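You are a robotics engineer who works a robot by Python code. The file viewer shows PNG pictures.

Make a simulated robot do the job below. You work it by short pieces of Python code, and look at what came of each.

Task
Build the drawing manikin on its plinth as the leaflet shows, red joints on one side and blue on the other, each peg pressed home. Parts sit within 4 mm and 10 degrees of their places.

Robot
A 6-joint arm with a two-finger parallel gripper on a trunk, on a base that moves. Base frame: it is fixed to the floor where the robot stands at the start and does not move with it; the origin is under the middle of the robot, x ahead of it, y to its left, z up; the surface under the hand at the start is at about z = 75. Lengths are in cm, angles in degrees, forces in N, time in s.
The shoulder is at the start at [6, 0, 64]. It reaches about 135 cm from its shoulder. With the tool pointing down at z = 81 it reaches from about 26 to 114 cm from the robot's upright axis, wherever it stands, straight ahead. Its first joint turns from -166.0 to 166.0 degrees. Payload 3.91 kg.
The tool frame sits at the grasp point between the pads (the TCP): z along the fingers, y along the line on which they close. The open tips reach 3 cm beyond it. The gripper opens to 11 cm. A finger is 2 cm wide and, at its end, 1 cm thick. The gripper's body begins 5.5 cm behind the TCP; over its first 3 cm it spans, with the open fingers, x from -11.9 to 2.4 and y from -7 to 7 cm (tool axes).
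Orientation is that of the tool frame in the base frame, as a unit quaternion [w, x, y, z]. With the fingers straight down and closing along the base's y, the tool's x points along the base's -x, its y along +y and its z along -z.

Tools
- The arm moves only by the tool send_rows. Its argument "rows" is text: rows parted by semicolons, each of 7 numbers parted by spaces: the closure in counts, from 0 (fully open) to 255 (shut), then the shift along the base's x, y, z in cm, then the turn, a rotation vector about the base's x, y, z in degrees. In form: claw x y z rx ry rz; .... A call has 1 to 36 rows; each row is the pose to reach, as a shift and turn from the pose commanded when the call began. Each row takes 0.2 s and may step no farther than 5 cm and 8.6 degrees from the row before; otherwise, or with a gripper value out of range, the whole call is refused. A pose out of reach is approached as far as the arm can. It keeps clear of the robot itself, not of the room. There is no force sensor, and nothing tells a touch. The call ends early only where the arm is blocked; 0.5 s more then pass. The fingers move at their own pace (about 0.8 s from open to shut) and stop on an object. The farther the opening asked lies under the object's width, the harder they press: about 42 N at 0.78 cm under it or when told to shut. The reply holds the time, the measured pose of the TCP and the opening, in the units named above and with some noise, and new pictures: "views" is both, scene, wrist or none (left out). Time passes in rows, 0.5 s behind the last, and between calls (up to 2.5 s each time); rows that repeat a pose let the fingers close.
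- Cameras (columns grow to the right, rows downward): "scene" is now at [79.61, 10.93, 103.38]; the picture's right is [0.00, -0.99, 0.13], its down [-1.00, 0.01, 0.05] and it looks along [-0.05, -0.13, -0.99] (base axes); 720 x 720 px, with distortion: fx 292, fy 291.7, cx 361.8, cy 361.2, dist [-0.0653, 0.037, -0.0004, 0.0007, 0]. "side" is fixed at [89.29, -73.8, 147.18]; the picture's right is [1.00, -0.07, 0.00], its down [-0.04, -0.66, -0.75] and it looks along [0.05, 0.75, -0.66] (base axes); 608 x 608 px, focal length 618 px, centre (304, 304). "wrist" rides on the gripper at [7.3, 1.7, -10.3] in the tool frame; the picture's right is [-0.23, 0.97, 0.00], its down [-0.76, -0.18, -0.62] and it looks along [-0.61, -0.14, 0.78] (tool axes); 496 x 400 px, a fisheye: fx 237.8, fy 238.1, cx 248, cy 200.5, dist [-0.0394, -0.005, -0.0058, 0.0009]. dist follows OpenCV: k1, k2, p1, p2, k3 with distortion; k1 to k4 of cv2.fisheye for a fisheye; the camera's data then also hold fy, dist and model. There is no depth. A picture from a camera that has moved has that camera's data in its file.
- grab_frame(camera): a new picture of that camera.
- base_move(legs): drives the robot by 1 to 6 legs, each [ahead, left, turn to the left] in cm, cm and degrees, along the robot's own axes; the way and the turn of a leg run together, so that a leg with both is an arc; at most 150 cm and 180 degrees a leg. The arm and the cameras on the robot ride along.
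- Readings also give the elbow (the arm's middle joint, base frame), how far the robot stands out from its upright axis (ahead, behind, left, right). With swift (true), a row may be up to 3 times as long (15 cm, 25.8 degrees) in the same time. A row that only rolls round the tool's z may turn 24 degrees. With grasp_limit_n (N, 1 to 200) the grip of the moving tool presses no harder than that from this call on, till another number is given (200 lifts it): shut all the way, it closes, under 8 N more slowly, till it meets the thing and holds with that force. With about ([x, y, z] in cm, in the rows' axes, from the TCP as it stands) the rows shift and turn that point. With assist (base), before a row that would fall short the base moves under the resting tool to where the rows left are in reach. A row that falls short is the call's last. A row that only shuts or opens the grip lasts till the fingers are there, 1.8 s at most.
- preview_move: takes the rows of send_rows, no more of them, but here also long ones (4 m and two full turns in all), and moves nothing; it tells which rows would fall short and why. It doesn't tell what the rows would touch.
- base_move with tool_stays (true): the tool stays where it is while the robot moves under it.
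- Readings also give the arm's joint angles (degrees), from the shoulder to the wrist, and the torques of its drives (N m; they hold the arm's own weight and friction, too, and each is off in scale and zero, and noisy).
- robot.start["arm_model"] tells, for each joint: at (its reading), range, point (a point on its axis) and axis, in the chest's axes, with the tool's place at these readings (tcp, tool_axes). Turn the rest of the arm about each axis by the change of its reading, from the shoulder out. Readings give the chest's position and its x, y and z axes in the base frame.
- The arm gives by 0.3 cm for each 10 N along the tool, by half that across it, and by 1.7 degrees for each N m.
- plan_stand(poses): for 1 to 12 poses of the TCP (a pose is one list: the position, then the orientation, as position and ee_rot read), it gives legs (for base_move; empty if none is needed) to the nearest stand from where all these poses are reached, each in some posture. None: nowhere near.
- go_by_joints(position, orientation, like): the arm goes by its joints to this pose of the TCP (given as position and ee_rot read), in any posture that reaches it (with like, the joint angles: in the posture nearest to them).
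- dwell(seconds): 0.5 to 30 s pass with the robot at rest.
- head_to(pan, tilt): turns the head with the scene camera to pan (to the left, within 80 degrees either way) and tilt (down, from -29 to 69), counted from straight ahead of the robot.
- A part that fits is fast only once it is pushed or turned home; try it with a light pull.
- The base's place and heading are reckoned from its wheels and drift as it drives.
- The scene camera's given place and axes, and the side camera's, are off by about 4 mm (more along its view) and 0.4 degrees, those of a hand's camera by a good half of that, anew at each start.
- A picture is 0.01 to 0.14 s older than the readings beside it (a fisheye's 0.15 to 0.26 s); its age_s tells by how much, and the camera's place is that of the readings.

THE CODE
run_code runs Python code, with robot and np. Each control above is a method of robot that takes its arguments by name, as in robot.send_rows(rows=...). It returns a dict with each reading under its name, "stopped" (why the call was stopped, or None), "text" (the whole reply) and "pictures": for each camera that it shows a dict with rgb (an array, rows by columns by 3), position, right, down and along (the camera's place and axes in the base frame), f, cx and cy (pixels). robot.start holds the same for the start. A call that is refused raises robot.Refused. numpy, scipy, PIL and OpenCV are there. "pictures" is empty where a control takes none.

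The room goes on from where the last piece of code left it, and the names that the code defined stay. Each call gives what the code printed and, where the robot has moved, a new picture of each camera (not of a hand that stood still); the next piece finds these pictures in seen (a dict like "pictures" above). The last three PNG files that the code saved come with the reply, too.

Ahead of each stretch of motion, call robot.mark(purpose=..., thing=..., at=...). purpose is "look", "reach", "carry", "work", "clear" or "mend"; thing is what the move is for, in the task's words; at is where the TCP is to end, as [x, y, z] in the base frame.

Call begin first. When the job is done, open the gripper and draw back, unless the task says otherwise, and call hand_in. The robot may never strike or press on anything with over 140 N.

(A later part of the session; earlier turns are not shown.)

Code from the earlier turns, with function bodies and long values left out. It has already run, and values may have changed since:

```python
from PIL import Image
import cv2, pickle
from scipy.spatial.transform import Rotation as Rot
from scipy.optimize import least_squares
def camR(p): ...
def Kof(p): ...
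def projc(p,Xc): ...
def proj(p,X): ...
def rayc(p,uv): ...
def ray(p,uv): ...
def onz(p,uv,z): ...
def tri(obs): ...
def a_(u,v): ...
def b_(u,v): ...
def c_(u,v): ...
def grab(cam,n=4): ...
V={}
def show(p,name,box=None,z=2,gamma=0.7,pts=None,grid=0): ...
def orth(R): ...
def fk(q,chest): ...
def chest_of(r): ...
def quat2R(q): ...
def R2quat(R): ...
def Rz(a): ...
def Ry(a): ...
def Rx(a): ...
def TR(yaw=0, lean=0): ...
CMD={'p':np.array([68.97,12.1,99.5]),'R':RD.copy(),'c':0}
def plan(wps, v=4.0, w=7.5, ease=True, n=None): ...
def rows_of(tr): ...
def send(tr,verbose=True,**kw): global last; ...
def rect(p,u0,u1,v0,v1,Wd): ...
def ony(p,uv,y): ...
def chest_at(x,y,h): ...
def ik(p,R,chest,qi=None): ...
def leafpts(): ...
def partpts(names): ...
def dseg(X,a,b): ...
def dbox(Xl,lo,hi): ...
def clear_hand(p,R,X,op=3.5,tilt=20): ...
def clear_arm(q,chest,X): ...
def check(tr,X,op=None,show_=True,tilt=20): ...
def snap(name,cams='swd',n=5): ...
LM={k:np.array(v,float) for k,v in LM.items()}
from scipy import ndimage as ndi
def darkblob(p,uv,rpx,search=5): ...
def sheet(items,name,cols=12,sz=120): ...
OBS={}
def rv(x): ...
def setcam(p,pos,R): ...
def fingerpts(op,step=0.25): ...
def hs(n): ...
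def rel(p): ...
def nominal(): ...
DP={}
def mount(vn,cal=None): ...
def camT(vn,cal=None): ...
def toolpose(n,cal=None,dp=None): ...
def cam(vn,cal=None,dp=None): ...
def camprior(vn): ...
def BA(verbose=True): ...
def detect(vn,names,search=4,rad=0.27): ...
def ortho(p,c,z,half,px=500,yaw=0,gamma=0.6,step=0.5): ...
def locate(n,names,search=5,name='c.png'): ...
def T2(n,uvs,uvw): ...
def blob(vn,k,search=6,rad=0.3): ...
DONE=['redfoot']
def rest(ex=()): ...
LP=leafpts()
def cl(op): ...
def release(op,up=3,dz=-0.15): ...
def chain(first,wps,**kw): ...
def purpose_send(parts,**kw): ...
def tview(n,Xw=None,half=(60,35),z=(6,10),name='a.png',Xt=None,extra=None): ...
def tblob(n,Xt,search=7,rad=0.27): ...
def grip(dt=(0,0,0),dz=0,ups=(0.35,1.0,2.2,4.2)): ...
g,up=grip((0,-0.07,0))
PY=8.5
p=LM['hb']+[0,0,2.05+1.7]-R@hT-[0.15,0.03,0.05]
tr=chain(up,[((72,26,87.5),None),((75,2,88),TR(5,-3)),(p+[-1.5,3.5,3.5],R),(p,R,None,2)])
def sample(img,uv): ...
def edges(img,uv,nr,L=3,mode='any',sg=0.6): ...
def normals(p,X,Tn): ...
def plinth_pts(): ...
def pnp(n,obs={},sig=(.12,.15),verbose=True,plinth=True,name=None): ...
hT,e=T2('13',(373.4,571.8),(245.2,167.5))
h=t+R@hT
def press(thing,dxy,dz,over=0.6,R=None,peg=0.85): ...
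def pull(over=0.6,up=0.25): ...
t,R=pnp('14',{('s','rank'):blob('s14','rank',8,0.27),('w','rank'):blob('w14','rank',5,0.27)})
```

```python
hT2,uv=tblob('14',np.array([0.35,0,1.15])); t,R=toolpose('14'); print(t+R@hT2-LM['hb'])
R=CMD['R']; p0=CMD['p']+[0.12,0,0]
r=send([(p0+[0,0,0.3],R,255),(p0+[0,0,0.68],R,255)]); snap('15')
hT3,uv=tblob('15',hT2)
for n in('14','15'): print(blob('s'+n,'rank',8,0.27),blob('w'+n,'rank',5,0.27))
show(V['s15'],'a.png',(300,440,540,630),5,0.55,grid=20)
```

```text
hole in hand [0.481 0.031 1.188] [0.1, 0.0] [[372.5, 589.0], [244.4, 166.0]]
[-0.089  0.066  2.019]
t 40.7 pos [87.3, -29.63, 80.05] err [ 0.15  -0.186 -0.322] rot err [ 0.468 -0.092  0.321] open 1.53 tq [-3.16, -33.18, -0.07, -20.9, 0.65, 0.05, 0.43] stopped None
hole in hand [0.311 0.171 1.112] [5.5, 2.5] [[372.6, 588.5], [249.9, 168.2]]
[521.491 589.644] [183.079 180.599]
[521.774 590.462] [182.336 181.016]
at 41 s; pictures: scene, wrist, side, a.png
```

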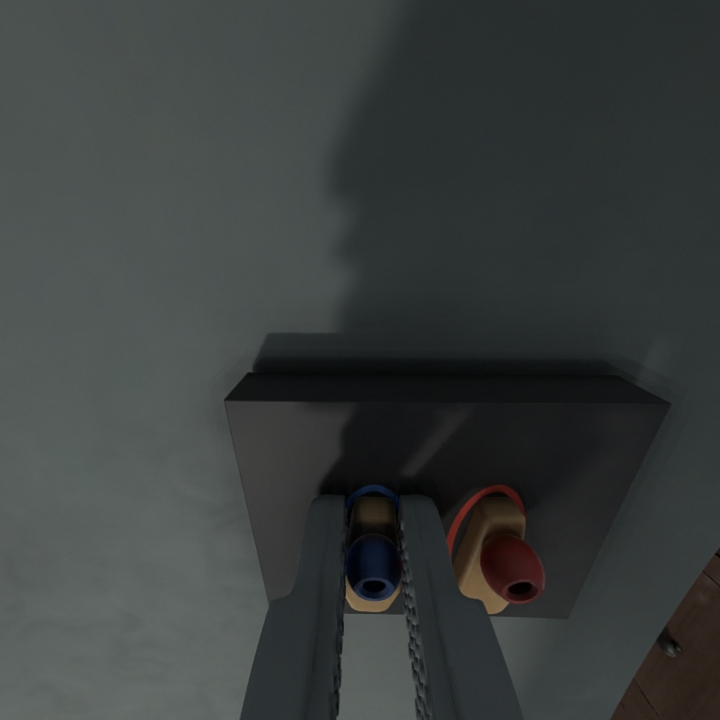

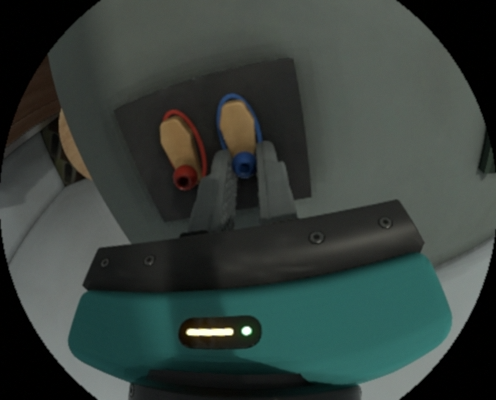

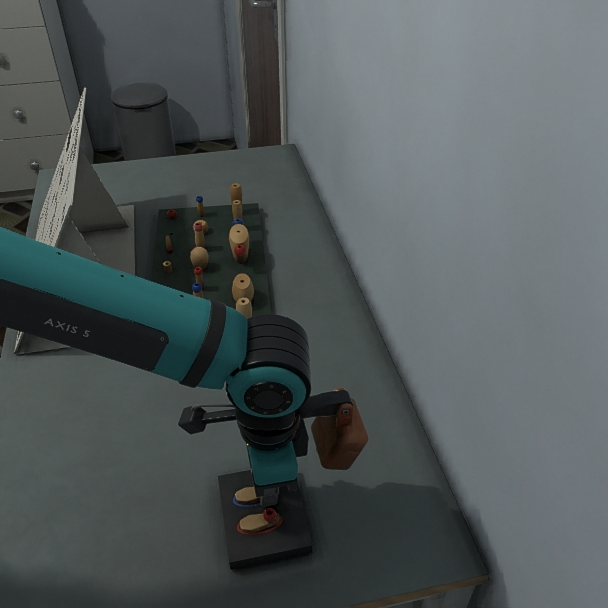

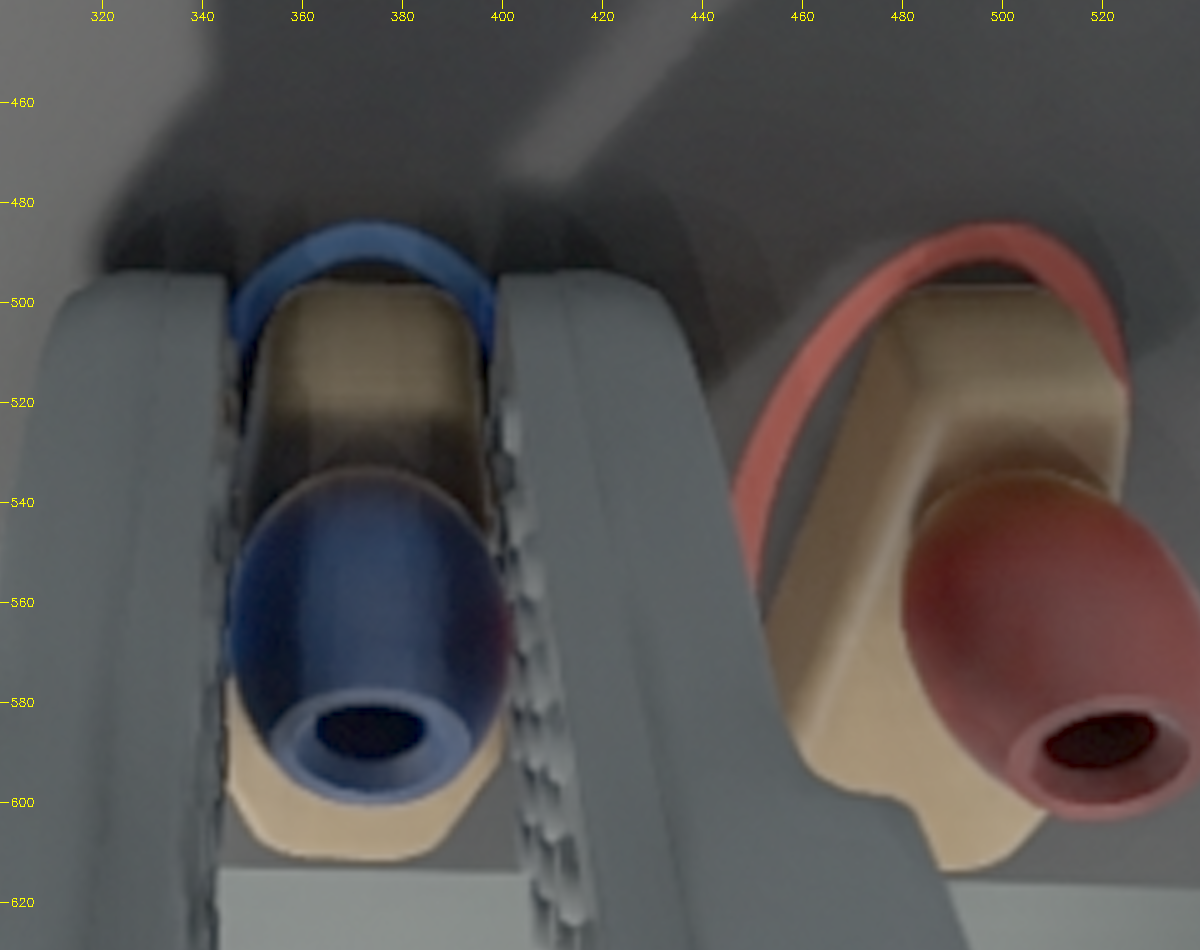

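```python
DONE.append('bluefoot')
def elev(p,c,z0,z1,half=2,ppc=55,gamma=0.55):
    d=np.array(c[:2])-p['position'][:2]; d/=np.linalg.norm(d); e=np.array([d[1],-d[0],0])
    a,b=np.meshgrid(np.linspace(-half,half,int(2*half*ppc)),np.linspace(z1,z0,int((z1-z0)*ppc)))
    X=np.r_[c[:2],0]+a.reshape(-1,1)*e+b.reshape(-1,1)*[0,0,1]; uv=proj(p,X).astype(np.float32).reshape(*a.shape,2)
    o=cv2.remap(p['rgb'].astype(np.float32),uv[...,0],uv[...,1],cv2.INTER_CUBIC); o=(255*(np.clip(o,0,255)/255)**gamma).astype(np.uint8).copy()
    for z in np.arange(np.ceil(z0),z1):
        v=int((z1-z)*ppc); cv2.putText(o,'%d'%z,(0,v+4),0,0.35,(255,255,0),1)
        for x in np.arange(-1.5,1.6,0.5): cv2.circle(o,(int((x+half)*ppc),v),1,(0,255,0),-1)
    return o
HB={'head':np.array([75.85,18.8,80.8]),'redhand':np.array([69.6,24.55,80.]),'bluehand':np.array([70.85,0.65,80.])}
row1=[elev(cam(v),LM[k],75,84.5) for v,k in[('d3','redshin'),('d3','redthigh'),('s3','redshin'),('s0','blueshin'),('s2','blueshin'),('s2','bluethigh'),('s6','redupper')]]
row2=[elev(cam(v),LM.get(k,HB.get(k)),75,84.5) for v,k in[('s12','bluefore'),('s12','redupper'),('s12','redhand'),('s12','redknee'),('s4','neck'),('s2','head'),('s2','waist')]]
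Image.fromarray(np.vstack([np.hstack(row1),np.hstack(row2)])).save('a.png')
```

```text
at 41 s; pictures: a.png
```

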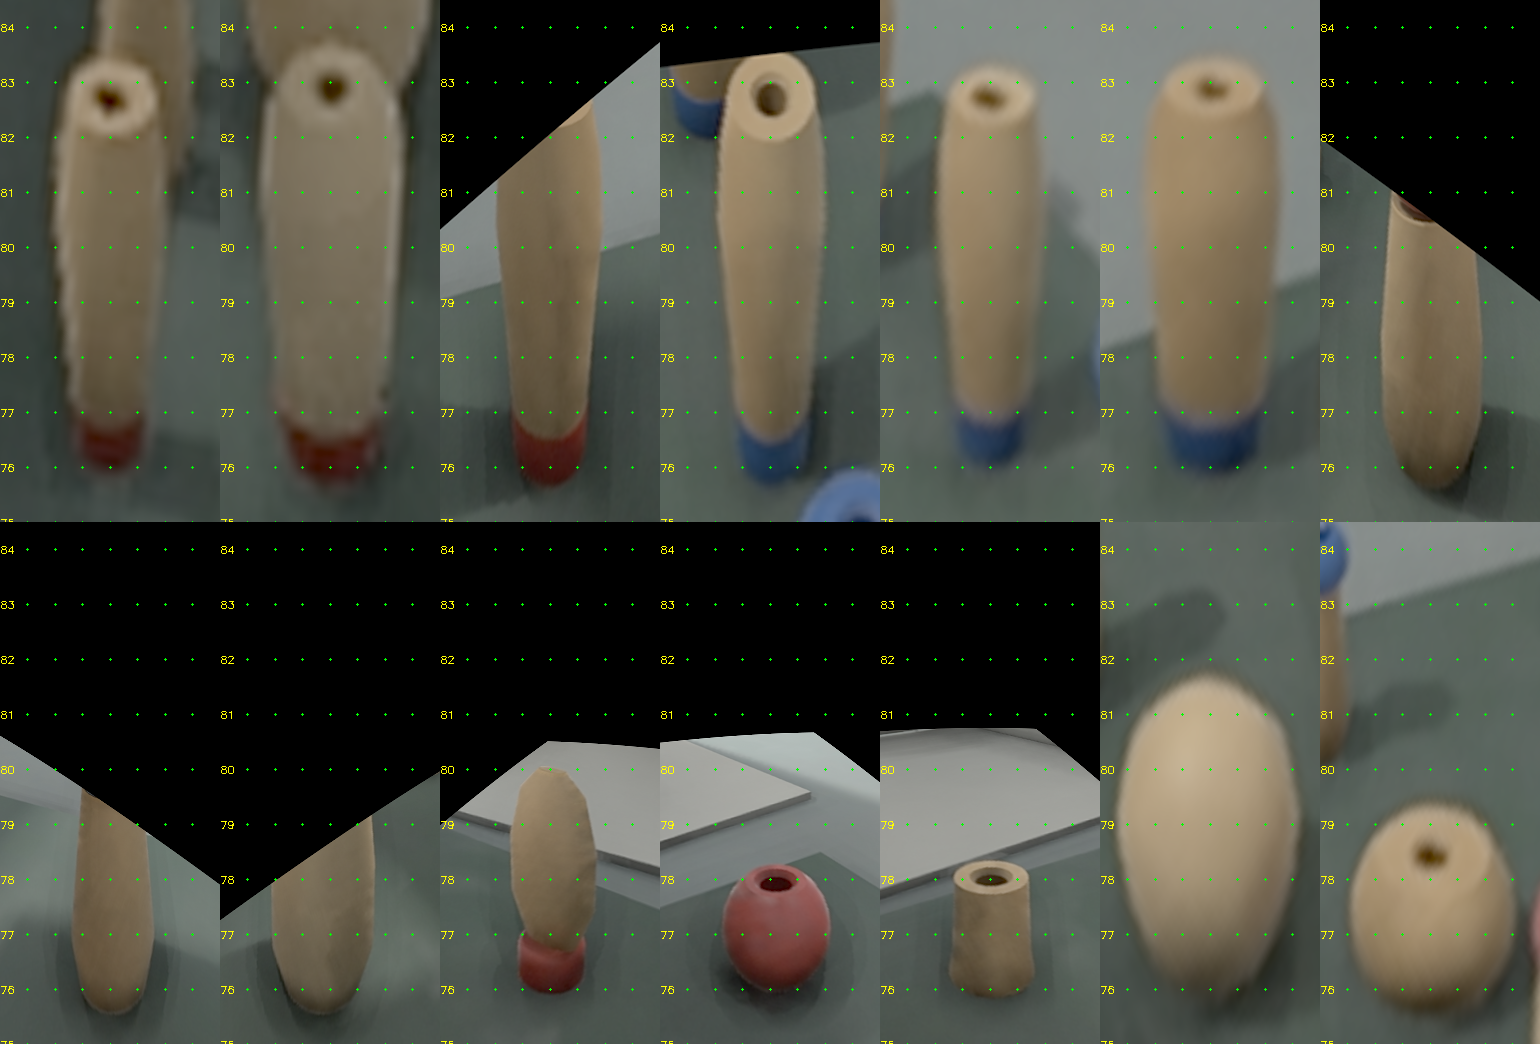

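```python
R=TR(-42,0); p=np.r_[LM['redshin'][:2],82.6]-[0.08,-0.05,0.12]
rl=release(2.5,3,dz=-0.4)
tr=chain(rl,[((82,-15,89.5),TR(-20,-1),cl(3.3)),(p+[0.4,-1.2,6.3],R),(p+[0,0,3.3],R,None,2.5),(p,R,None,1.8)])
check(tr,LP); check(tr,rest(['redshin']))
r=purpose_send([(('clear','blue foot'),tr[:4]),(('reach','red shin'),tr[4:])]); snap('16')
t,R=toolpose('16'); Xt=(LM['redshin']-t)@R; print(Xt); tview('16',Xt=Xt,half=(50,30))
show(V['d16'],'b.png',(200,440,340,590),6,0.6)
```

```text
rows 17 {'fore': 6.3, 'wrist': 9.1, 'body': 10.0, 'neck': 10.9, 'wcam': 7.9, 'scam': 20.7, 'brk': 13.7, 'fing': 14.6} q end [-29.   3.   0. 113.   0.  64.  71.] j6 max 72.0 j7 -10.0 71.0
rows 17 {'fore': 20.8, 'wrist': 16.4, 'body': 5.2, 'neck': 9.5, 'wcam': 9.8, 'scam': 3.5, 'brk': 10.8, 'fing': 2.5} q end [-29.   3.   0. 113.   0.  64.  71.] j6 max 72.0 j7 -10.0 71.0
t 42.0 pos [87.29, -29.66, 83.0] err [ 0.14  -0.216  0.028] rot err [ 0.468 -0.092  0.321] open 2.53 tq [-0.49, -30.2, -0.11, -19.71, -0.09, 0.0, 0.38] stopped None
t 45.7 pos [76.68, 0.92, 82.72] err [ 0.004 -0.114  0.24 ] rot err [ 0.025 -0.255  0.164] open 3.34 tq [-0.87, -25.08, -0.04, -19.59, -0.12, -0.07, 0.32] stopped None
[-0.014  0.098  0.015]
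at 46 s; pictures: scene, wrist, side, a.png, b.png
```

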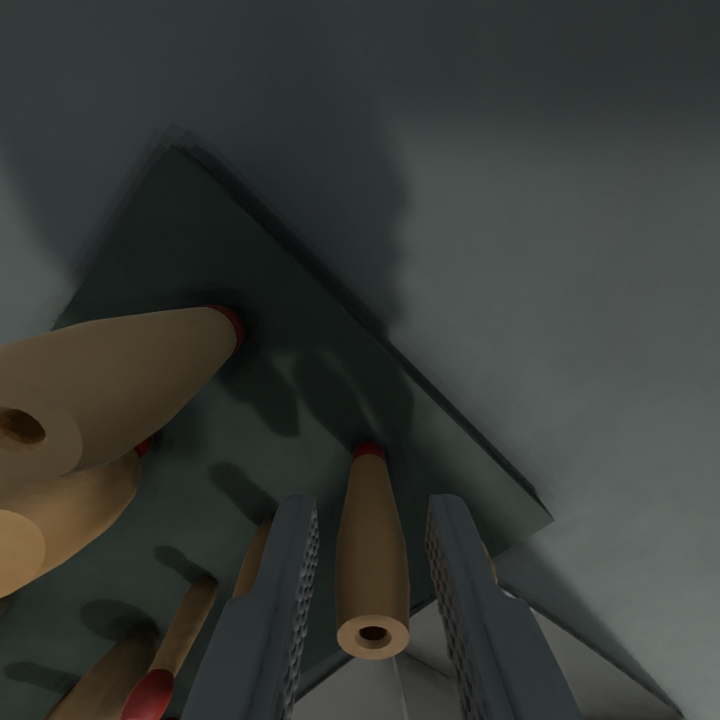

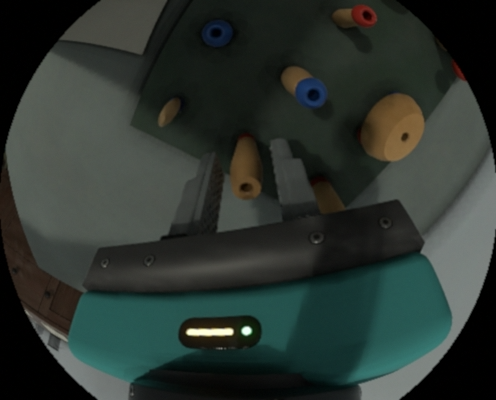

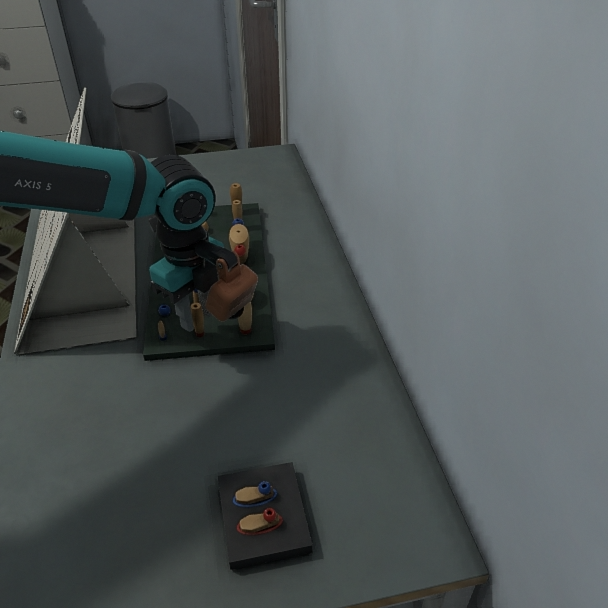

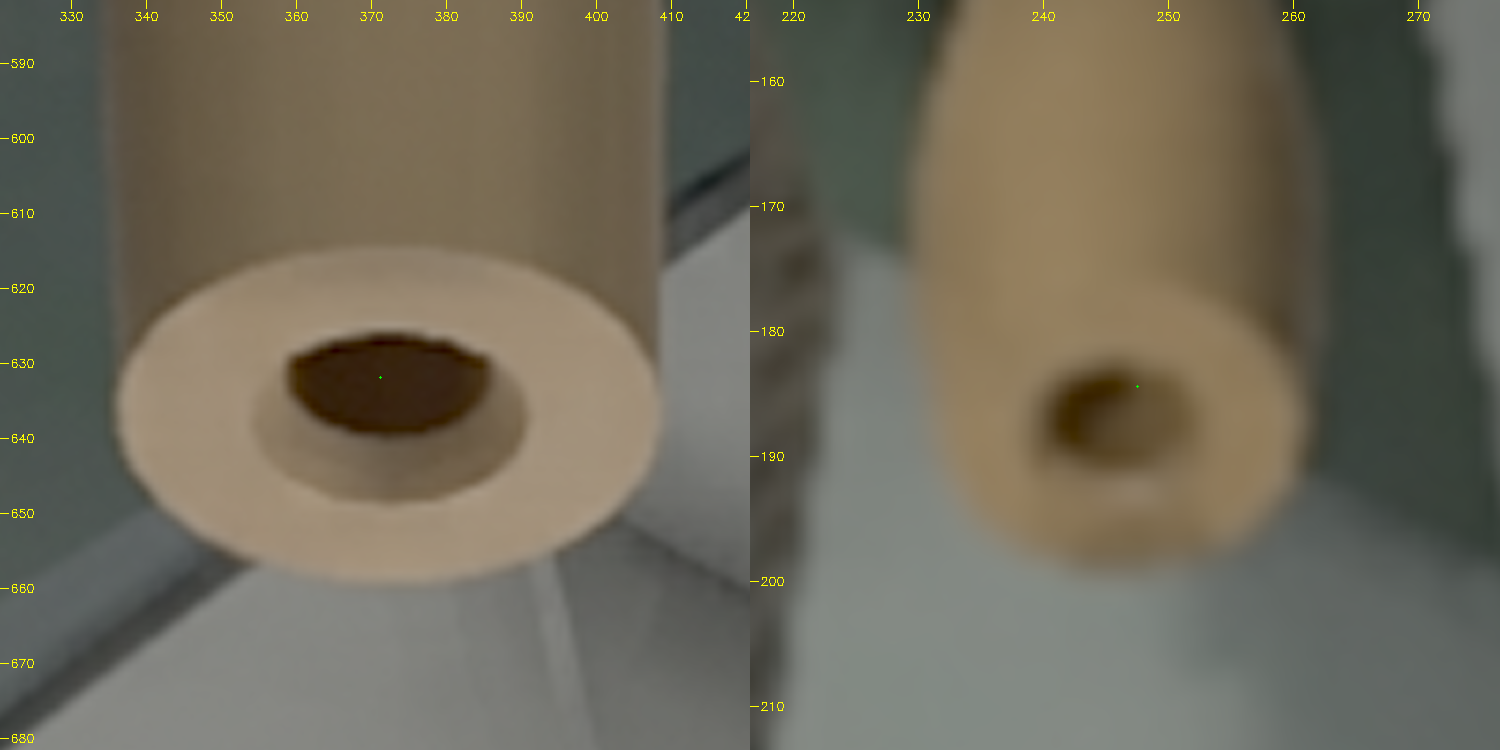

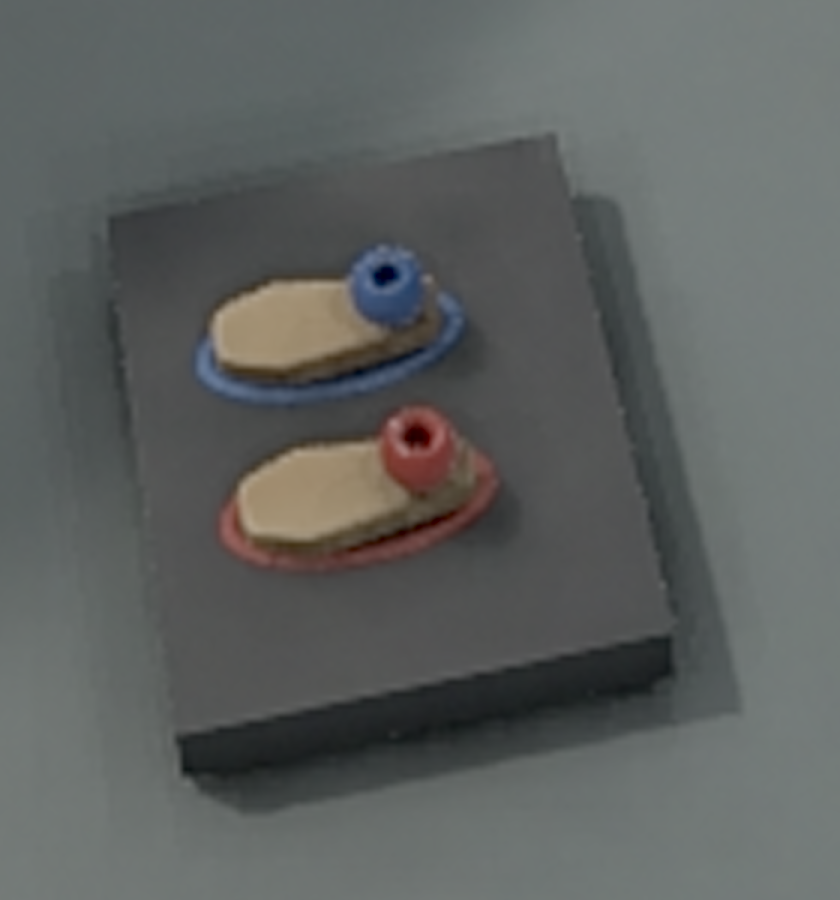

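```python
from scipy.spatial import ConvexHull
from matplotlib.path import Path as MPath
```

```text
Traceback (most recent call last):
  File "code33", line 3, in <module>
    from matplotlib.path import Path as MPath
ModuleNotFoundError: No module named 'matplotlib'
at 46 s; pictures: none, as the robot has not moved
```

```python
from scipy.spatial import ConvexHull
def feat(p):
    if 'feat' not in p:
        l=np.log(p['rgb']+12.); p['feat']=np.dstack([100*(l[...,0]-l[...,1]),100*(l[...,2]-l[...,1]),28*l.mean(2)]).astype(np.float32)
    return p['feat']
def inside(poly,uv,m=0):
    c=poly.astype(np.float32).reshape(-1,1,2); return np.array([cv2.pointPolygonTest(c,(float(u),float(v)),True)>m for u,v in uv],bool)
def boxhit(o,X,lo,hi):
    d=X-o; t1=(np.array(lo)-o)/np.where(np.abs(d)<1e-9,1e-9,d); t2=(np.array(hi)-o)/np.where(np.abs(d)<1e-9,1e-9,d)
    a=np.minimum(t1,t2).max(1); b=np.maximum(t1,t2).min(1); return (a<b)&(a<0.97)&(b>0)
def handhit(o,X,op):
    h=boxhit(o,X,(-2.5,-7,-11),(2.2,7,-5.3))
    for s in(-1,1):
        for z1,th in((3.05,1.1),(0.8,1.7)):
            ys=sorted([s*(op/2+0.02),s*(op/2+th)]); h|=boxhit(o,X,(-1.05,ys[0],-6),(1.05,ys[1],z1))
    return h
# a shape: dict of named sizes + builder giving convex pieces (rings: cx,cy,h,rx,ry; h down from the top) and inner circles
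def ball(h,r,h0,h1,cy=0,n=14): return [(0,cy,z,np.sqrt(max(r*r-(z-h)**2,1e-4)),np.sqrt(max(r*r-(z-h)**2,1e-4))) for z in np.linspace(h0,h1,n)]
def lathe(hr,k=5):
    o=[]
    for (h0,r0),(h1,r1) in zip(hr[:-1],hr[1:]): o+=[(0,0,h0+(h1-h0)*a,r0+(r1-r0)*a,r0+(r1-r0)*a) for a in np.arange(k)/k]
    return o+[(0,0,hr[-1][0],hr[-1][1],hr[-1][1])]
PEG=dict(pl=0.8,pr=0.25,pt=0.18,pc=0.1,ch=0.385)
def peg(L,s,cy=0): return [(0,cy,h,r,r) for h,r in((L,s['pr']),(L+s['pl']*0.5,s['pr']),(L+s['pl']-s['pc'],s['pr']),(L+s['pl'],s['pt']))]
def b_limb(s):
    rb=s['r2']+(s['r1']-s['r2'])*(s['L']-s['hb'])/(s['L']-s['h1'])
    return [lathe([(0,s['r0']),(s['h1'],s['r1']),(s['L'],s['r2'])],8),peg(s['L'],s)],[((0,0,0,s['ch'],s['ch']),'all','s'),((0,0,0,s['r0'],s['r0']),'near','s'),((0,0,s['hb'],rb,rb),'near','sw')]
SH={'shin':(b_limb,dict(r0=0.78,h1=2.0,r1=0.95,L=6.5,r2=0.6,hb=5.7)),'thigh':(b_limb,dict(r0=0.95,h1=1.6,r1=1.22,L=6.7,r2=0.85,hb=5.9))}
def frame(x): return np.array(x[:3]),rv([x[3],x[4],0])@Rz(x[5])   # part frame in the tool frame: z down along the peg
def rp(rings,idx,ang):
    g=np.array(rings,float)[idx]; return np.c_[g[:,0]+g[:,3]*np.cos(ang),g[:,1]+g[:,4]*np.sin(ang),g[:,2]]
def hulls(p,kind,x,s=None):
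    b,s0=SH[kind]; s={**PEG,**s0,**(s or {})}; pcs,_=b(s); t,R=frame(x); o=[]
    for rings in pcs:
        idx,ang=[a.ravel() for a in np.meshgrid(np.arange(len(rings)),np.arange(72)*np.pi/36)]; uv=proj(p,rp(rings,idx,ang)@R.T+t); h=ConvexHull(uv).vertices; o.append((uv[h],idx[h],ang[h]))
    return o
def fit(n,kind,x0,free=(),sig=(1,1,1,4,4,0.001),occ=(),Ls=(5,3,2,1.5),cams='sw',skip=(),verbose=True,ssig=0.15,hmax=99):
    b,s0=SH[kind]; s={**PEG,**s0}; x=np.array(x0,float); xp=x.copy(); sp=np.array([s[k] for k in free]); op=V['s'+n]['open']
    for L in Ls:
        E=[]; pcs,cir=b(s); t,R=frame(x)
        for c in cams:
            p=camT(c+n); F=feat(V[c+n]); H=hulls(p,kind,x,s); OC=[h[0] for k,xx in occ for h in hulls(p,k,xx)]; cand=[]
            for j,(uv,idx,ang) in enumerate(H):
                if j in skip: continue
                tg=np.roll(uv,-1,0)-np.roll(uv,1,0); tg/=np.linalg.norm(tg,axis=1)[:,None]; w=np.linalg.norm(np.roll(uv,-1,0)-np.roll(uv,1,0),axis=1)/2; ok=np.ones(len(uv),bool)
                for jj,hh in enumerate(H):
                    if jj!=j: ok&=~inside(hh[0],uv,-1.2)
                cand.append((('p',j),rp(pcs[j],idx,ang),idx,ang,uv,np.c_[tg[:,1],-tg[:,0]],np.clip(w,0.3,3),ok))
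            for j,(ring,vis,cs) in enumerate(cir):
                if c not in cs: continue
                ang=np.arange(36)*np.pi/18; idx=np.zeros(36,int); Xl=rp([ring],idx,ang); Tn=(rp([ring],idx,ang+0.01)-Xl)*100; uv,nr=normals(p,Xl@R.T+t,Tn@R.T); cl_=(p['position']-t)@R
                ok=np.ones(36,bool) if vis=='all' else ((np.c_[np.cos(ang),np.sin(ang)]@(cl_[:2]/np.linalg.norm(cl_[:2])))>0.35)
                if ring[2]>0.5:
                    top=[r_ for r_ in pcs[0] if r_[2]<ring[2]-1]
                    if top: ii,aa=[a.ravel() for a in np.meshgrid(np.arange(len(top)),np.arange(36)*np.pi/18)]; u2=proj(p,rp(top,ii,aa)@R.T+t); ok&=~inside(u2[ConvexHull(u2).vertices],uv,-1)
                cand.append((('c',j),Xl,idx,ang,uv,nr,np.clip(np.linalg.norm(np.roll(uv,-1,0)-uv,axis=1),0.3,3),ok))
            for key,Xl,idx,ang,uv,nr,w,ok in cand:
                ok=ok&~handhit(p['position'],Xl@R.T+t,op)&(uv.min(1)>6)&(uv[:,0]<F.shape[1]-6)&(uv[:,1]<F.shape[0]-6)&(Xl[:,2]<hmax)
                for h in OC: ok&=~inside(h,uv,-2)
                if not ok.any(): continue
                off,m=edges(F,uv[ok],nr[ok],max(L*(1 if c=='s' else 0.65),1.2),sg=0.7 if c=='s' else 0.9); g=m>1.5
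                if g.any(): E.append((c,p,key,idx[ok][g],ang[ok][g],(uv[ok]+off[:,None]*nr[ok])[g],nr[ok][g],np.sqrt(w[ok][g]/3*np.clip(m[g]/8,0.1,1))))
        def f(z,det=False):
            ss={**s,**dict(zip(free,z[6:]))}; pcs,cir=b(ss); t,R=frame(z); o=[]
            for c,p,(ty,j),idx,ang,m,nr,w in E:
                e=((proj(p,rp(pcs[j] if ty=='p' else [cir[j][0]],idx,ang)@R.T+t)-m)*nr).sum(1); o.append(e if det else e*w/0.4)
            return o if det else np.concatenate(o+[(z[:6]-xp)/sig,(z[6:]-sp)/ssig])
        so=least_squares(f,np.r_[x,[s[k] for k in free]],loss='cauchy',f_scale=max(1,L/2)); x=so.x[:6]; s.update(zip(free,so.x[6:]))
    sd=np.sqrt(np.diag(np.linalg.pinv(so.jac.T@so.jac)))
    if verbose: print(kind,n,x,'sd',sd[:5].round(2),{k:round(float(s[k]),3) for k in free},[(c+ty+str(j),len(e),round(float(np.median(np.abs(e))),2)) for (c,_,(ty,j),*_),e in zip(E,f(so.x,True))])
    return x,{k:s[k] for k in free},E
def overlay(n,objs,name='a.png',pad=14,E=None,px=760,extra=None,box=None):
    o=[]
    for c in 'sw':
        p=camT(c+n); pts=[]
        for kind,x,*s in objs:
            s=s[0] if s else {}; pts+=[h[0] for h in hulls(p,kind,x,s)]; t,R=frame(x)
            for ring,vis,cs in SH[kind][0]({**PEG,**SH[kind][1],**s})[1]: pts.append(proj(p,rp([ring],np.zeros(24,int),np.arange(24)*np.pi/12)@R.T+t))
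        if extra is not None: pts.append(proj(p,extra))
        pts=np.vstack(pts); b_=pts if box is None else proj(p,box); lo=np.floor(b_.min(0)-pad); hi=np.ceil(b_.max(0)+pad); z=min(1150/(hi[1]-lo[1]),px/(hi[0]-lo[0]),14)
        o.append(show(V[c+n],None,(*lo,*hi),z,0.55,pts=pts,grid=20))
    H=max(a.shape[0] for a in o); Image.fromarray(np.hstack([np.pad(a,((0,H-a.shape[0]),(0,0),(0,0))) for a in o])).save(name)
x,s,E=fit('16','shin',[0,0,-0.1,0,0,0],free=('r0','h1','r1','L','r2','hb','ch'),sig=(1,1,1,0.2,0.2,0.001),skip=(1,))
overlay('16',[('shin',x,s)])
```

```text
shin 16 [-0.099  0.077 -0.126  0.13  -0.028  0.   ] sd [0.01 0.   0.   0.07 0.13] {'r0': 0.775, 'h1': 2.13, 'r1': 0.972, 'L': 6.25, 'r2': 0.594, 'hb': 5.353, 'ch': 0.388} [('sp0', 67, 0.14), ('sc0', 35, 0.08), ('sc1', 13, 0.07), ('sc2', 11, 0.07), ('wp0', 58, 0.38), ('wc2', 10, 0.43)]
at 46 s; pictures: a.png
```

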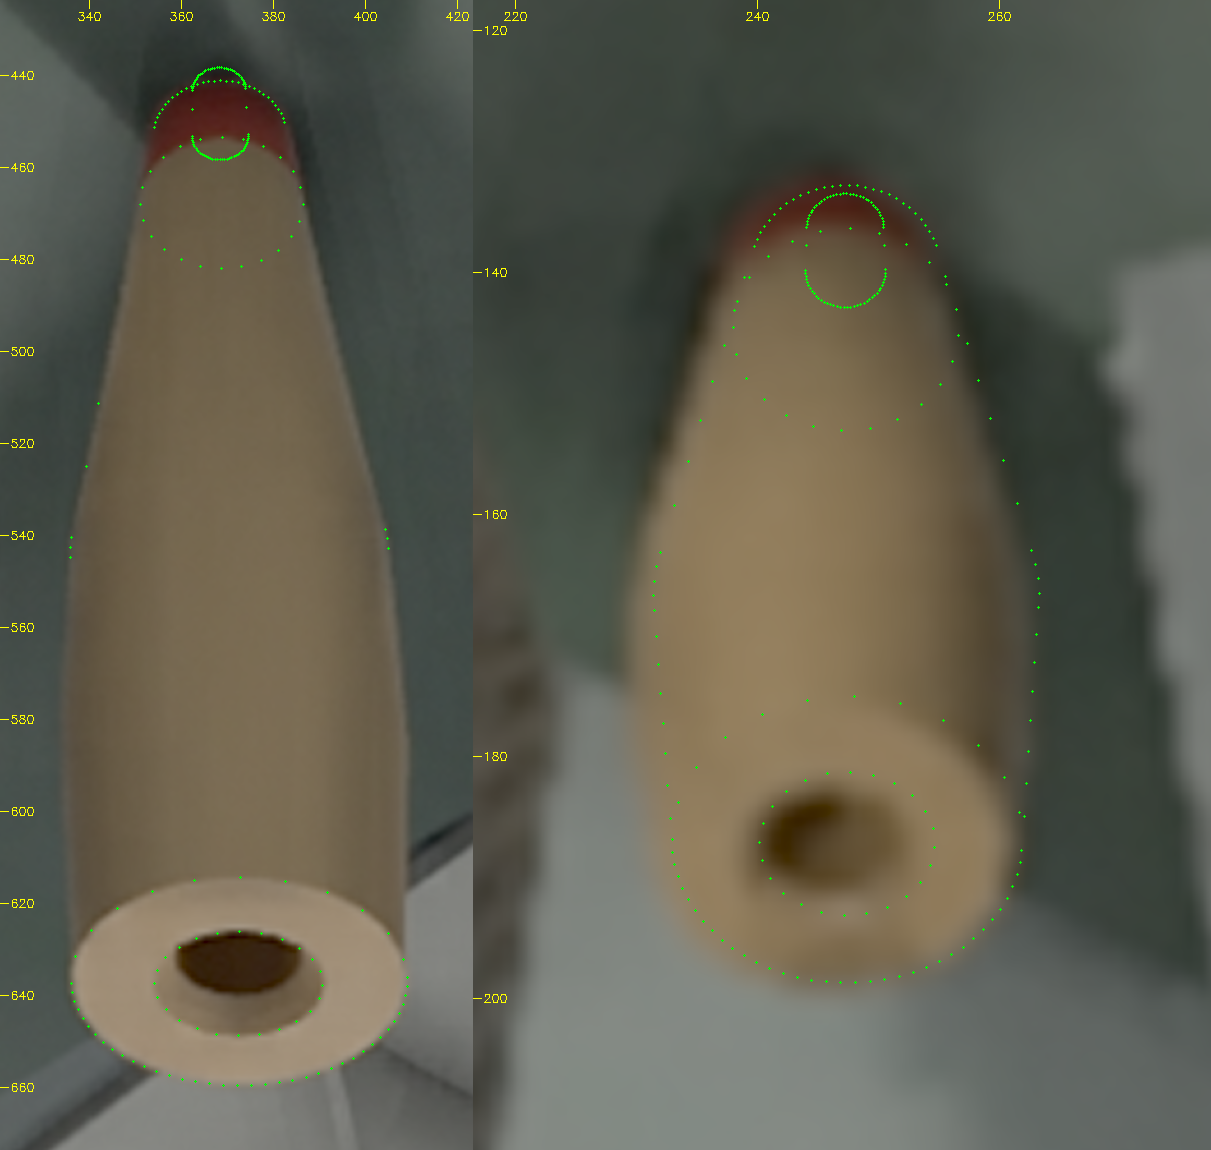

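```python
w=grab('wrist',8); print(w['age_s'],V['w16']['age_s'],w['position'],V['w16']['position'])
def shift(a,b,box):
    x0,y0,x1,y1=box; A=a['rgb'].mean(2).astype(np.float32)[y0:y1,x0:x1]; B=b['rgb'].mean(2).astype(np.float32)[y0:y1,x0:x1]
    M=np.eye(2,3,dtype=np.float32); cc,M=cv2.findTransformECC(A,B,M,cv2.MOTION_TRANSLATION,(3,100,1e-6),None,1); return M[:,2].round(2),round(cc,3)
print(shift(V['w16'],w,(225,130,268,205)),shift(V['w16'],w,(280,60,330,110)))
for k in('w3','w4','w6','w7','w12','w13','w14','w16'): print(k,shift(V['w0'],V[k],(175,312,265,352)),shift(V['w0'],V[k],(305,228,328,248)))
for k in('s7','s8','s9','s13','s14'): print(k,shift(V['s6'],V[k],(262,590,300,640)),shift(V['s6'],V[k],(450,590,490,640)))
x,s,E=fit('16','shin',[0,0,-0.1,0,0,0],free=('r0','h1','r1','L','r2','hb','ch'),sig=(1,1,1,0.2,0.2,0.001),skip=(1,),cams='w')
overlay('16',[('shin',x,s)],extra=fingerpts(3.34+0.16,0.5))
```

```text
0.182 0.182 [72.34  7.03 92.93] [72.34  7.03 92.93]
(array([ 0., -0.], dtype=float32), 1.0) (array([0., 0.], dtype=float32), 1.0)
w3 (array([ 0.11, -0.01], dtype=float32), 0.967) (array([-0.3,  1.6], dtype=float32), 0.483)
w4 (array([ 0.06, -0.01], dtype=float32), 0.979) (array([-0.03, -0.07], dtype=float32), 0.931)
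w6 (array([ 0.08, -0.02], dtype=float32), 0.972) (array([-0.01, -0.06], dtype=float32), 0.854)
w7 (array([-0.08, -0.01], dtype=float32), 0.979) (array([ 0.44, -0.3 ], dtype=float32), 0.828)
w12 (array([0.05, 0.02], dtype=float32), 0.979) (array([-0.1 ,  0.02], dtype=float32), 0.738)
w13 (array([-0.06,  0.  ], dtype=float32), 0.983) (array([ 0.44, -0.17], dtype=float32), 0.853)
w14 (array([-0.05,  0.  ], dtype=float32), 0.983) (array([ 0.46, -0.16], dtype=float32), 0.856)
w16 (array([0.03, 0.03], dtype=float32), 0.981) (array([-0.72,  0.1 ], dtype=float32), 0.543)
Traceback (most recent call last):
  File "code35", line 8, in <module>
    for k in('s7','s8','s9','s13','s14'): print(k,shift(V['s6'],V[k],(262,590,300,640)),shift(V['s6'],V[k],(450,590,490,640)))
                                                  ~~~~~^^^^^^^^^^^^^^^^^^^^^^^^^^^^^^^^
  File "code35", line 5, in shift
    M=np.eye(2,3,dtype=np.float32); cc,M=cv2.findTransformECC(A,B,M,cv2.MOTION_TRANSLATION,(3,100,1e-6),None,1); return M[:,2].round(2),round(cc,3)
                                         ~~~~~~~~~~~~~~~~~~~~^^^^^^^^^^^^^^^^^^^^^^^^^^^^^^^^^^^^^^^^^^^^^^^^^^
cv2.error: OpenCV(4.12.0) /io/opencv/modules/video/src/ecc.cpp:589: error: (-7:Iterations do not converge) The algorithm stopped before its convergence. The correlation is going to be minimized. Images may be uncorrelated or non-overlapped in function 'findTransformECC'
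at 46 s; pictures: none, as the robot has not moved
```

```python
last=robot.dwell(seconds=0.5); print(last['clock'],last['position'],last['ee_rot']); snap('17','sw')
print(shift(V['w16'],V['w17'],(225,130,268,205)),shift(V['w16'],V['w17'],(280,60,330,110)),shift(V['s16'],V['s17'],(330,600,415,665)),shift(V['s16'],V['s17'],(335,430,400,480)))
x,s,E=fit('17','shin',[0,0,-0.1,0,0,0],free=('r0','h1','r1','L','r2','hb','ch'),sig=(1,1,1,0.2,0.2,0.001),skip=(1,))
overlay('17',[('shin',x,s)],extra=fingerpts(3.34+0.16,0.5))
```

```text
46.2 [76.68, 0.93, 82.72] [0.002, 0.357, 0.934, 0.0]
(array([ 0.72, -1.55], dtype=float32), 0.993) (array([ 0.84, -1.44], dtype=float32), 0.961) (array([0.2 , 0.13], dtype=float32), 0.996) (array([0.08, 0.  ], dtype=float32), 0.998)
shin 17 [-0.031  0.071 -0.095  0.042 -0.019  0.   ] sd [0.01 0.   0.01 0.06 0.12] {'r0': 0.783, 'h1': 2.121, 'r1': 0.982, 'L': 6.273, 'r2': 0.62, 'hb': 5.378, 'ch': 0.392} [('sp0', 68, 0.12), ('sc0', 35, 0.12), ('sc1', 13, 0.1), ('sc2', 12, 0.15), ('wp0', 83, 0.23), ('wc2', 10, 0.21)]
at 46 s; pictures: scene, wrist, side, a.png
```

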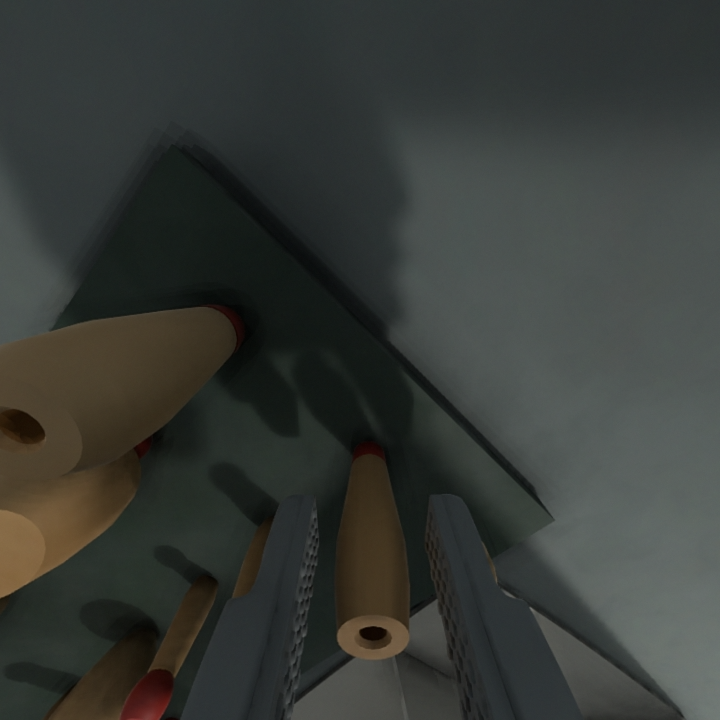

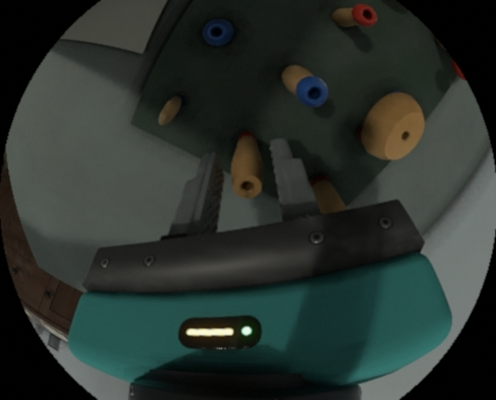

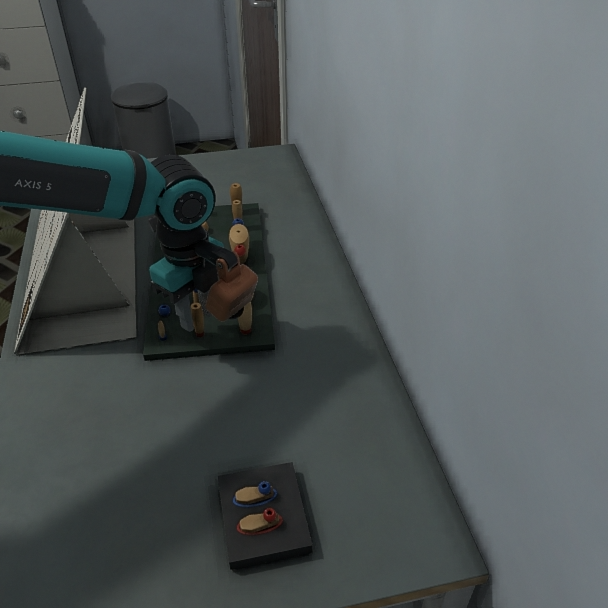

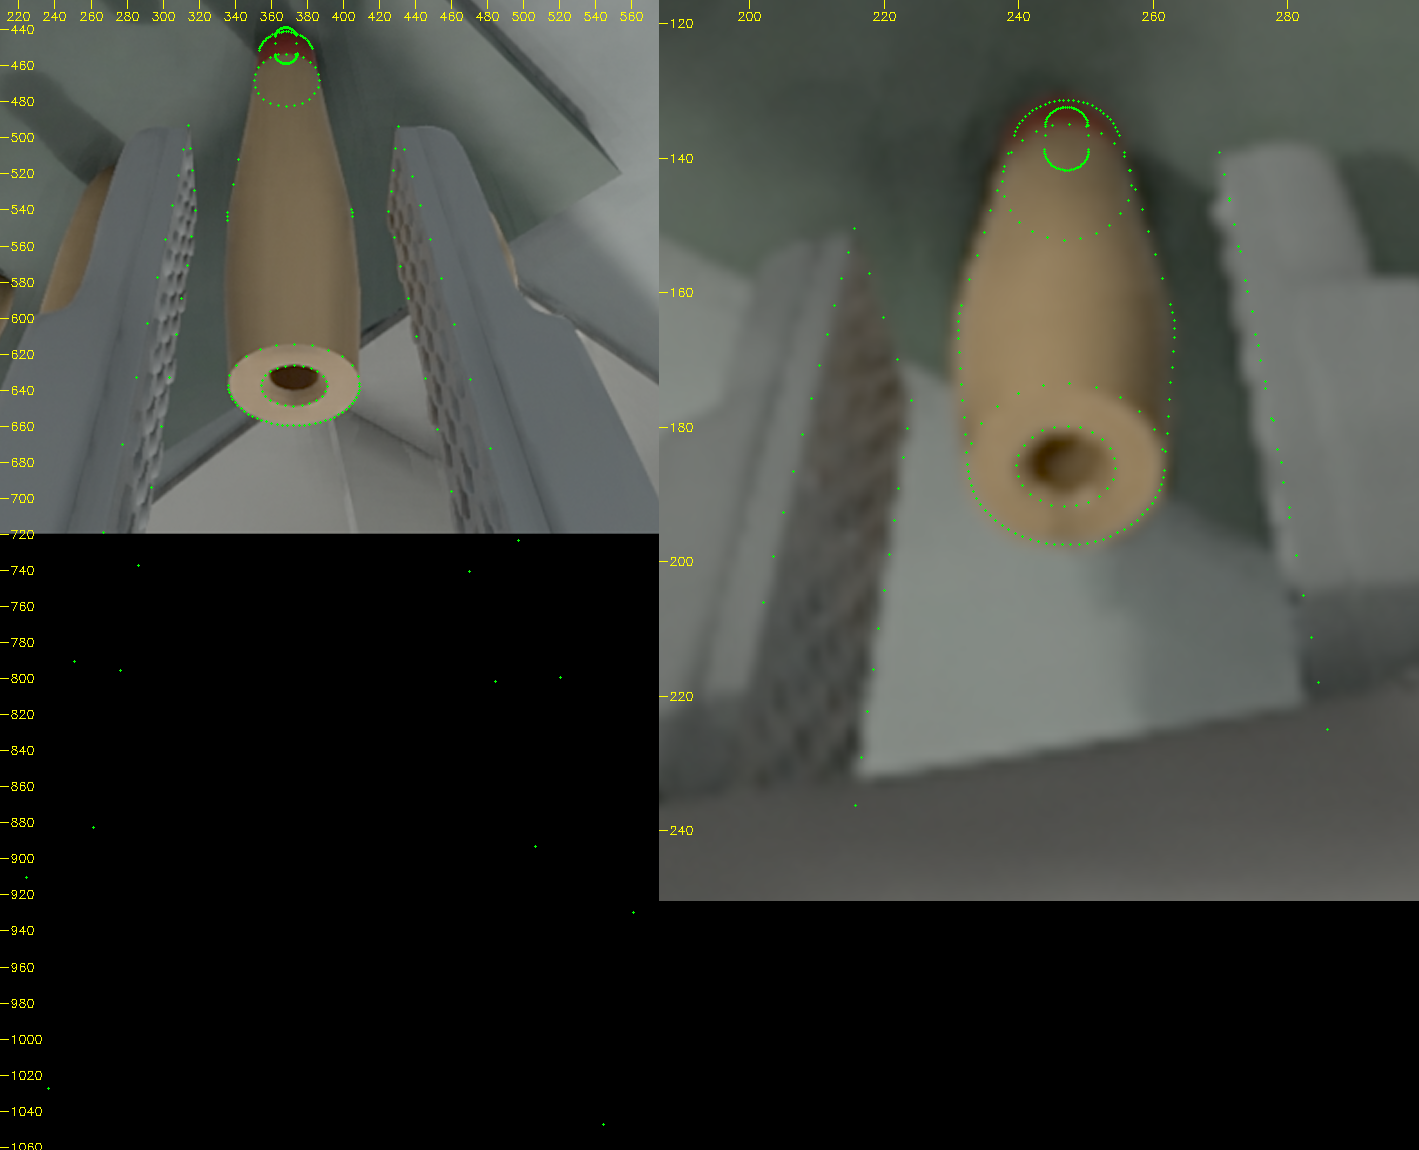

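```python
def plinth_corners(vn,L=2.0):
    p=cam(vn); C=[LM[k] for k in('pA','pB','pC','pD')]; N=[]; g=p['rgb'].astype(np.float32); H,Wd=g.shape[:2]; t,R=toolpose(vn[1:]) if vn[0]!='d' else (None,None)
    for i in range(4):
        a,b=C[i],C[(i+1)%4]; X=a+(b-a)*np.linspace(0.03,0.97,60)[:,None]; uv,nr=normals(p,X,np.tile((b-a)/np.linalg.norm(b-a),(60,1)))
        off,m=edges(g,uv,nr,L); ok=(m>2.5)&(uv.min(1)>5)&(uv[:,0]<Wd-5)&(uv[:,1]<H-5)
        if t is not None: ok&=~handhit((p['position']-t)@R,(X-t)@R,V[vn]['open']-0.3)
        if ok.sum()<15: N.append(None); continue
        d=rayc(p,(uv+off[:,None]*nr)[ok]); w=np.ones(len(d))
        for it in range(15):
            n=np.linalg.svd(d*w[:,None])[2][2]; e=d@n*p['f']; w=1/np.sqrt(1+(e/0.15)**2)
        N.append(n if np.median(np.abs(e))<0.25 else None)
    o={}
    for i,k in enumerate(('pA','pB','pC','pD')):
        if N[i] is None or N[i-1] is None: continue
        d=np.cross(N[i],N[i-1]); d*=np.sign(d[2]); o[k]=projc(p,d)[0]
    return o
DP.pop('7'); pnp('7',{('s','hb'):OBS['s7','hb'],('s','hr'):OBS['s7','hr'],('w','hb'):OBS['w7','hb']},plinth=False)
# stale wrist pictures get poses of their own
for n in('3','4','6','7'):
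    V['w'+n+'x']=V['w'+n]
    for (v,k) in list(OBS):
        if v=='w'+n: OBS['w'+n+'x',k]=OBS.pop((v,k))
    DP[n+'x']=DP[n].copy()
for vn in('s7','s8','w8','s9','w9','s11','w11','s13','s14','s15','w15','d0'):
    o=plinth_corners(vn,2.5 if vn[0]=='s' else 1.8); print(vn,{k:(u-proj(cam(vn),LM[k])[0]).round(1).tolist() for k,u in o.items()})
    for k,u in o.items(): OBS[vn,k]=u
it=[]
for n in('8','9','11'): it+=detect('s'+n,['hb'],6,0.31)+detect('w'+n,['hb'],4,0.31)
OBS['s13','hb']=np.array([367.1,467.0]); it+=detect('w17',['blueknee','blueupper','redfore','pelvis'],4)
x17=x.copy(); 
OBS['s17','redshin']=proj(camT('s17'),x[:3]+[0,0,0.1])[0]; OBS['w17','redshin']=np.array([246.8,185.1])
sheet(it,'a.png',10,140)
BA()
```

```text
pnp 7 vis-cmd [0.161 0.006 0.025] [ 0.202 -0.31   0.323] res [-0.4 -0.1  0.1  0.  -0.9 -0.1] edges {} 
s7 {'pA': [-1.4, 0.0], 'pB': [0.2, 0.2], 'pC': [0.6, 0.9], 'pD': [0.3, 0.6]}
s8 {'pA': [-1.2, -2.1], 'pB': [-0.2, -0.8], 'pC': [0.3, 0.1], 'pD': [-0.3, -0.4]}
w8 {'pA': [-0.1, 0.1], 'pD': [-0.2, 0.3]}
s9 {'pA': [-1.1, -1.5], 'pB': [-0.5, 0.4], 'pC': [-0.3, 1.4], 'pD': [-0.4, -0.7]}
w9 {'pA': [-0.1, 0.3], 'pB': [0.3, 0.1], 'pC': [-1.4, -0.1], 'pD': [-0.2, 0.1]}
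s11 {'pA': [-1.0, -1.3], 'pB': [-0.6, 0.4], 'pC': [-0.2, 1.0], 'pD': [-0.2, -0.5]}
w11 {'pA': [0.0, 0.4], 'pB': [0.1, 0.2], 'pC': [-1.1, -0.3], 'pD': [-0.1, -0.0]}
s13 {'pA': [-0.7, -1.1], 'pB': [-0.1, 0.2], 'pC': [-0.4, 0.5], 'pD': [-0.0, -1.1]}
s14 {'pA': [-1.3, -4.2], 'pB': [0.3, -0.5], 'pC': [-0.4, 0.9], 'pD': [-0.4, -2.4]}
s15 {}
w15 {'pA': [-1.1, 0.1], 'pB': [0.2, -0.5], 'pC': [-0.4, -0.2], 'pD': [-1.9, -0.2]}
d0 {'pA': [0.1, -0.4], 'pB': [0.2, -0.2], 'pC': [-0.4, 0.2], 'pD': [-0.3, -0.0]}
[] 0.4561887536864881
s [-0.225  0.169 -0.171  0.046 -0.202  0.051]
w [ 0.168  0.292 -0.085 -0.009  0.106 -0.199]
d [-0.166 -0.183  0.667 -0.045 -0.162  0.2  ]
base [-0.429  0.728 -0.08 ]
f [0.98  0.084 2.953]
A [-0.005  0.067  0.025  0.055 -0.13  -0.005]
B [-0.036 -0.002 -0.01  -0.022  0.022  0.034]
C [ 0.027 -0.053 -0.02  -0.025  0.072 -0.021]
0 [-0.006 -0.093  0.048 -0.071 -0.061  0.192] prior [ 0.028 -0.02   0.046 -0.052  0.026 -0.032]
1 [-0.047  0.088 -0.056 -0.08  -0.038 -0.005] prior [-0.124 -0.008 -0.061  0.032 -0.133  0.069]
11 [ 0.006  0.081 -0.136  0.005 -0.008 -0.055] prior [ 0.003  0.078 -0.155 -0.045 -0.006 -0.093]
13 [ 0.045  0.044  0.011 -0.032 -0.106  0.04 ] prior [-0.003  0.098 -0.104 -0.044 -0.226  0.045]
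14 [-0.104  0.044  0.108 -0.046  0.032  0.059] prior [-0.122  0.014  0.081 -0.072 -0.015  0.057]
15 [-0.032  0.035  0.062 -0.134  0.016  0.032] prior [-0.145  0.074  0.024 -0.145 -0.057 -0.034]
17 [ 0.007  0.01  -0.029  0.024  0.077 -0.085] prior [ 0.019  0.001 -0.079  0.057  0.078 -0.081]
2 [ 0.029 -0.056  0.036  0.079  0.109  0.019] prior [ 0.104 -0.011 -0.001 -0.023  0.241  0.001]
3 [ 0.048  0.04   0.021  0.006  0.001 -0.002] prior [ 0.011  0.04   0.004  0.02  -0.133 -0.032]
3x [ 0.012  0.119 -0.069  0.006  0.033 -0.029] prior [ 0.011  0.04   0.004  0.02  -0.133 -0.032]
4 [-0.063 -0.068 -0.08   0.088 -0.12  -0.021] prior [-0.137 -0.015  0.027  0.051  0.051 -0.079]
4x [-0.025 -0.063  0.002  0.058  0.028 -0.051] prior [-0.137 -0.015  0.027  0.051  0.051 -0.079]
6 [-0.051 -0.013 -0.036 -0.104  0.04  -0.015] prior [-0.012 -0.048 -0.081 -0.145  0.027  0.063]
6x [-0.039 -0.063  0.025  0.011  0.009  0.007] prior [-0.012 -0.048 -0.081 -0.145  0.027  0.063]
7 [-0.018  0.091 -0.091  0.051 -0.064 -0.003] prior [ 0.007  0.122 -0.077  0.08  -0.053  0.034]
7x [-0.048 -0.033 -0.021  0.009 -0.041  0.026] prior [ 0.007  0.122 -0.077  0.08  -0.053  0.034]
8 [ 0.021 -0.022 -0.037 -0.007  0.013 -0.118] prior [-0.043 -0.018 -0.1   -0.051  0.008 -0.145]
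9 [ 0.008  0.075 -0.131  0.    -0.057 -0.015] prior [ 0.028  0.043 -0.131 -0.117 -0.021  0.012]
at 46 s; pictures: a.png
```

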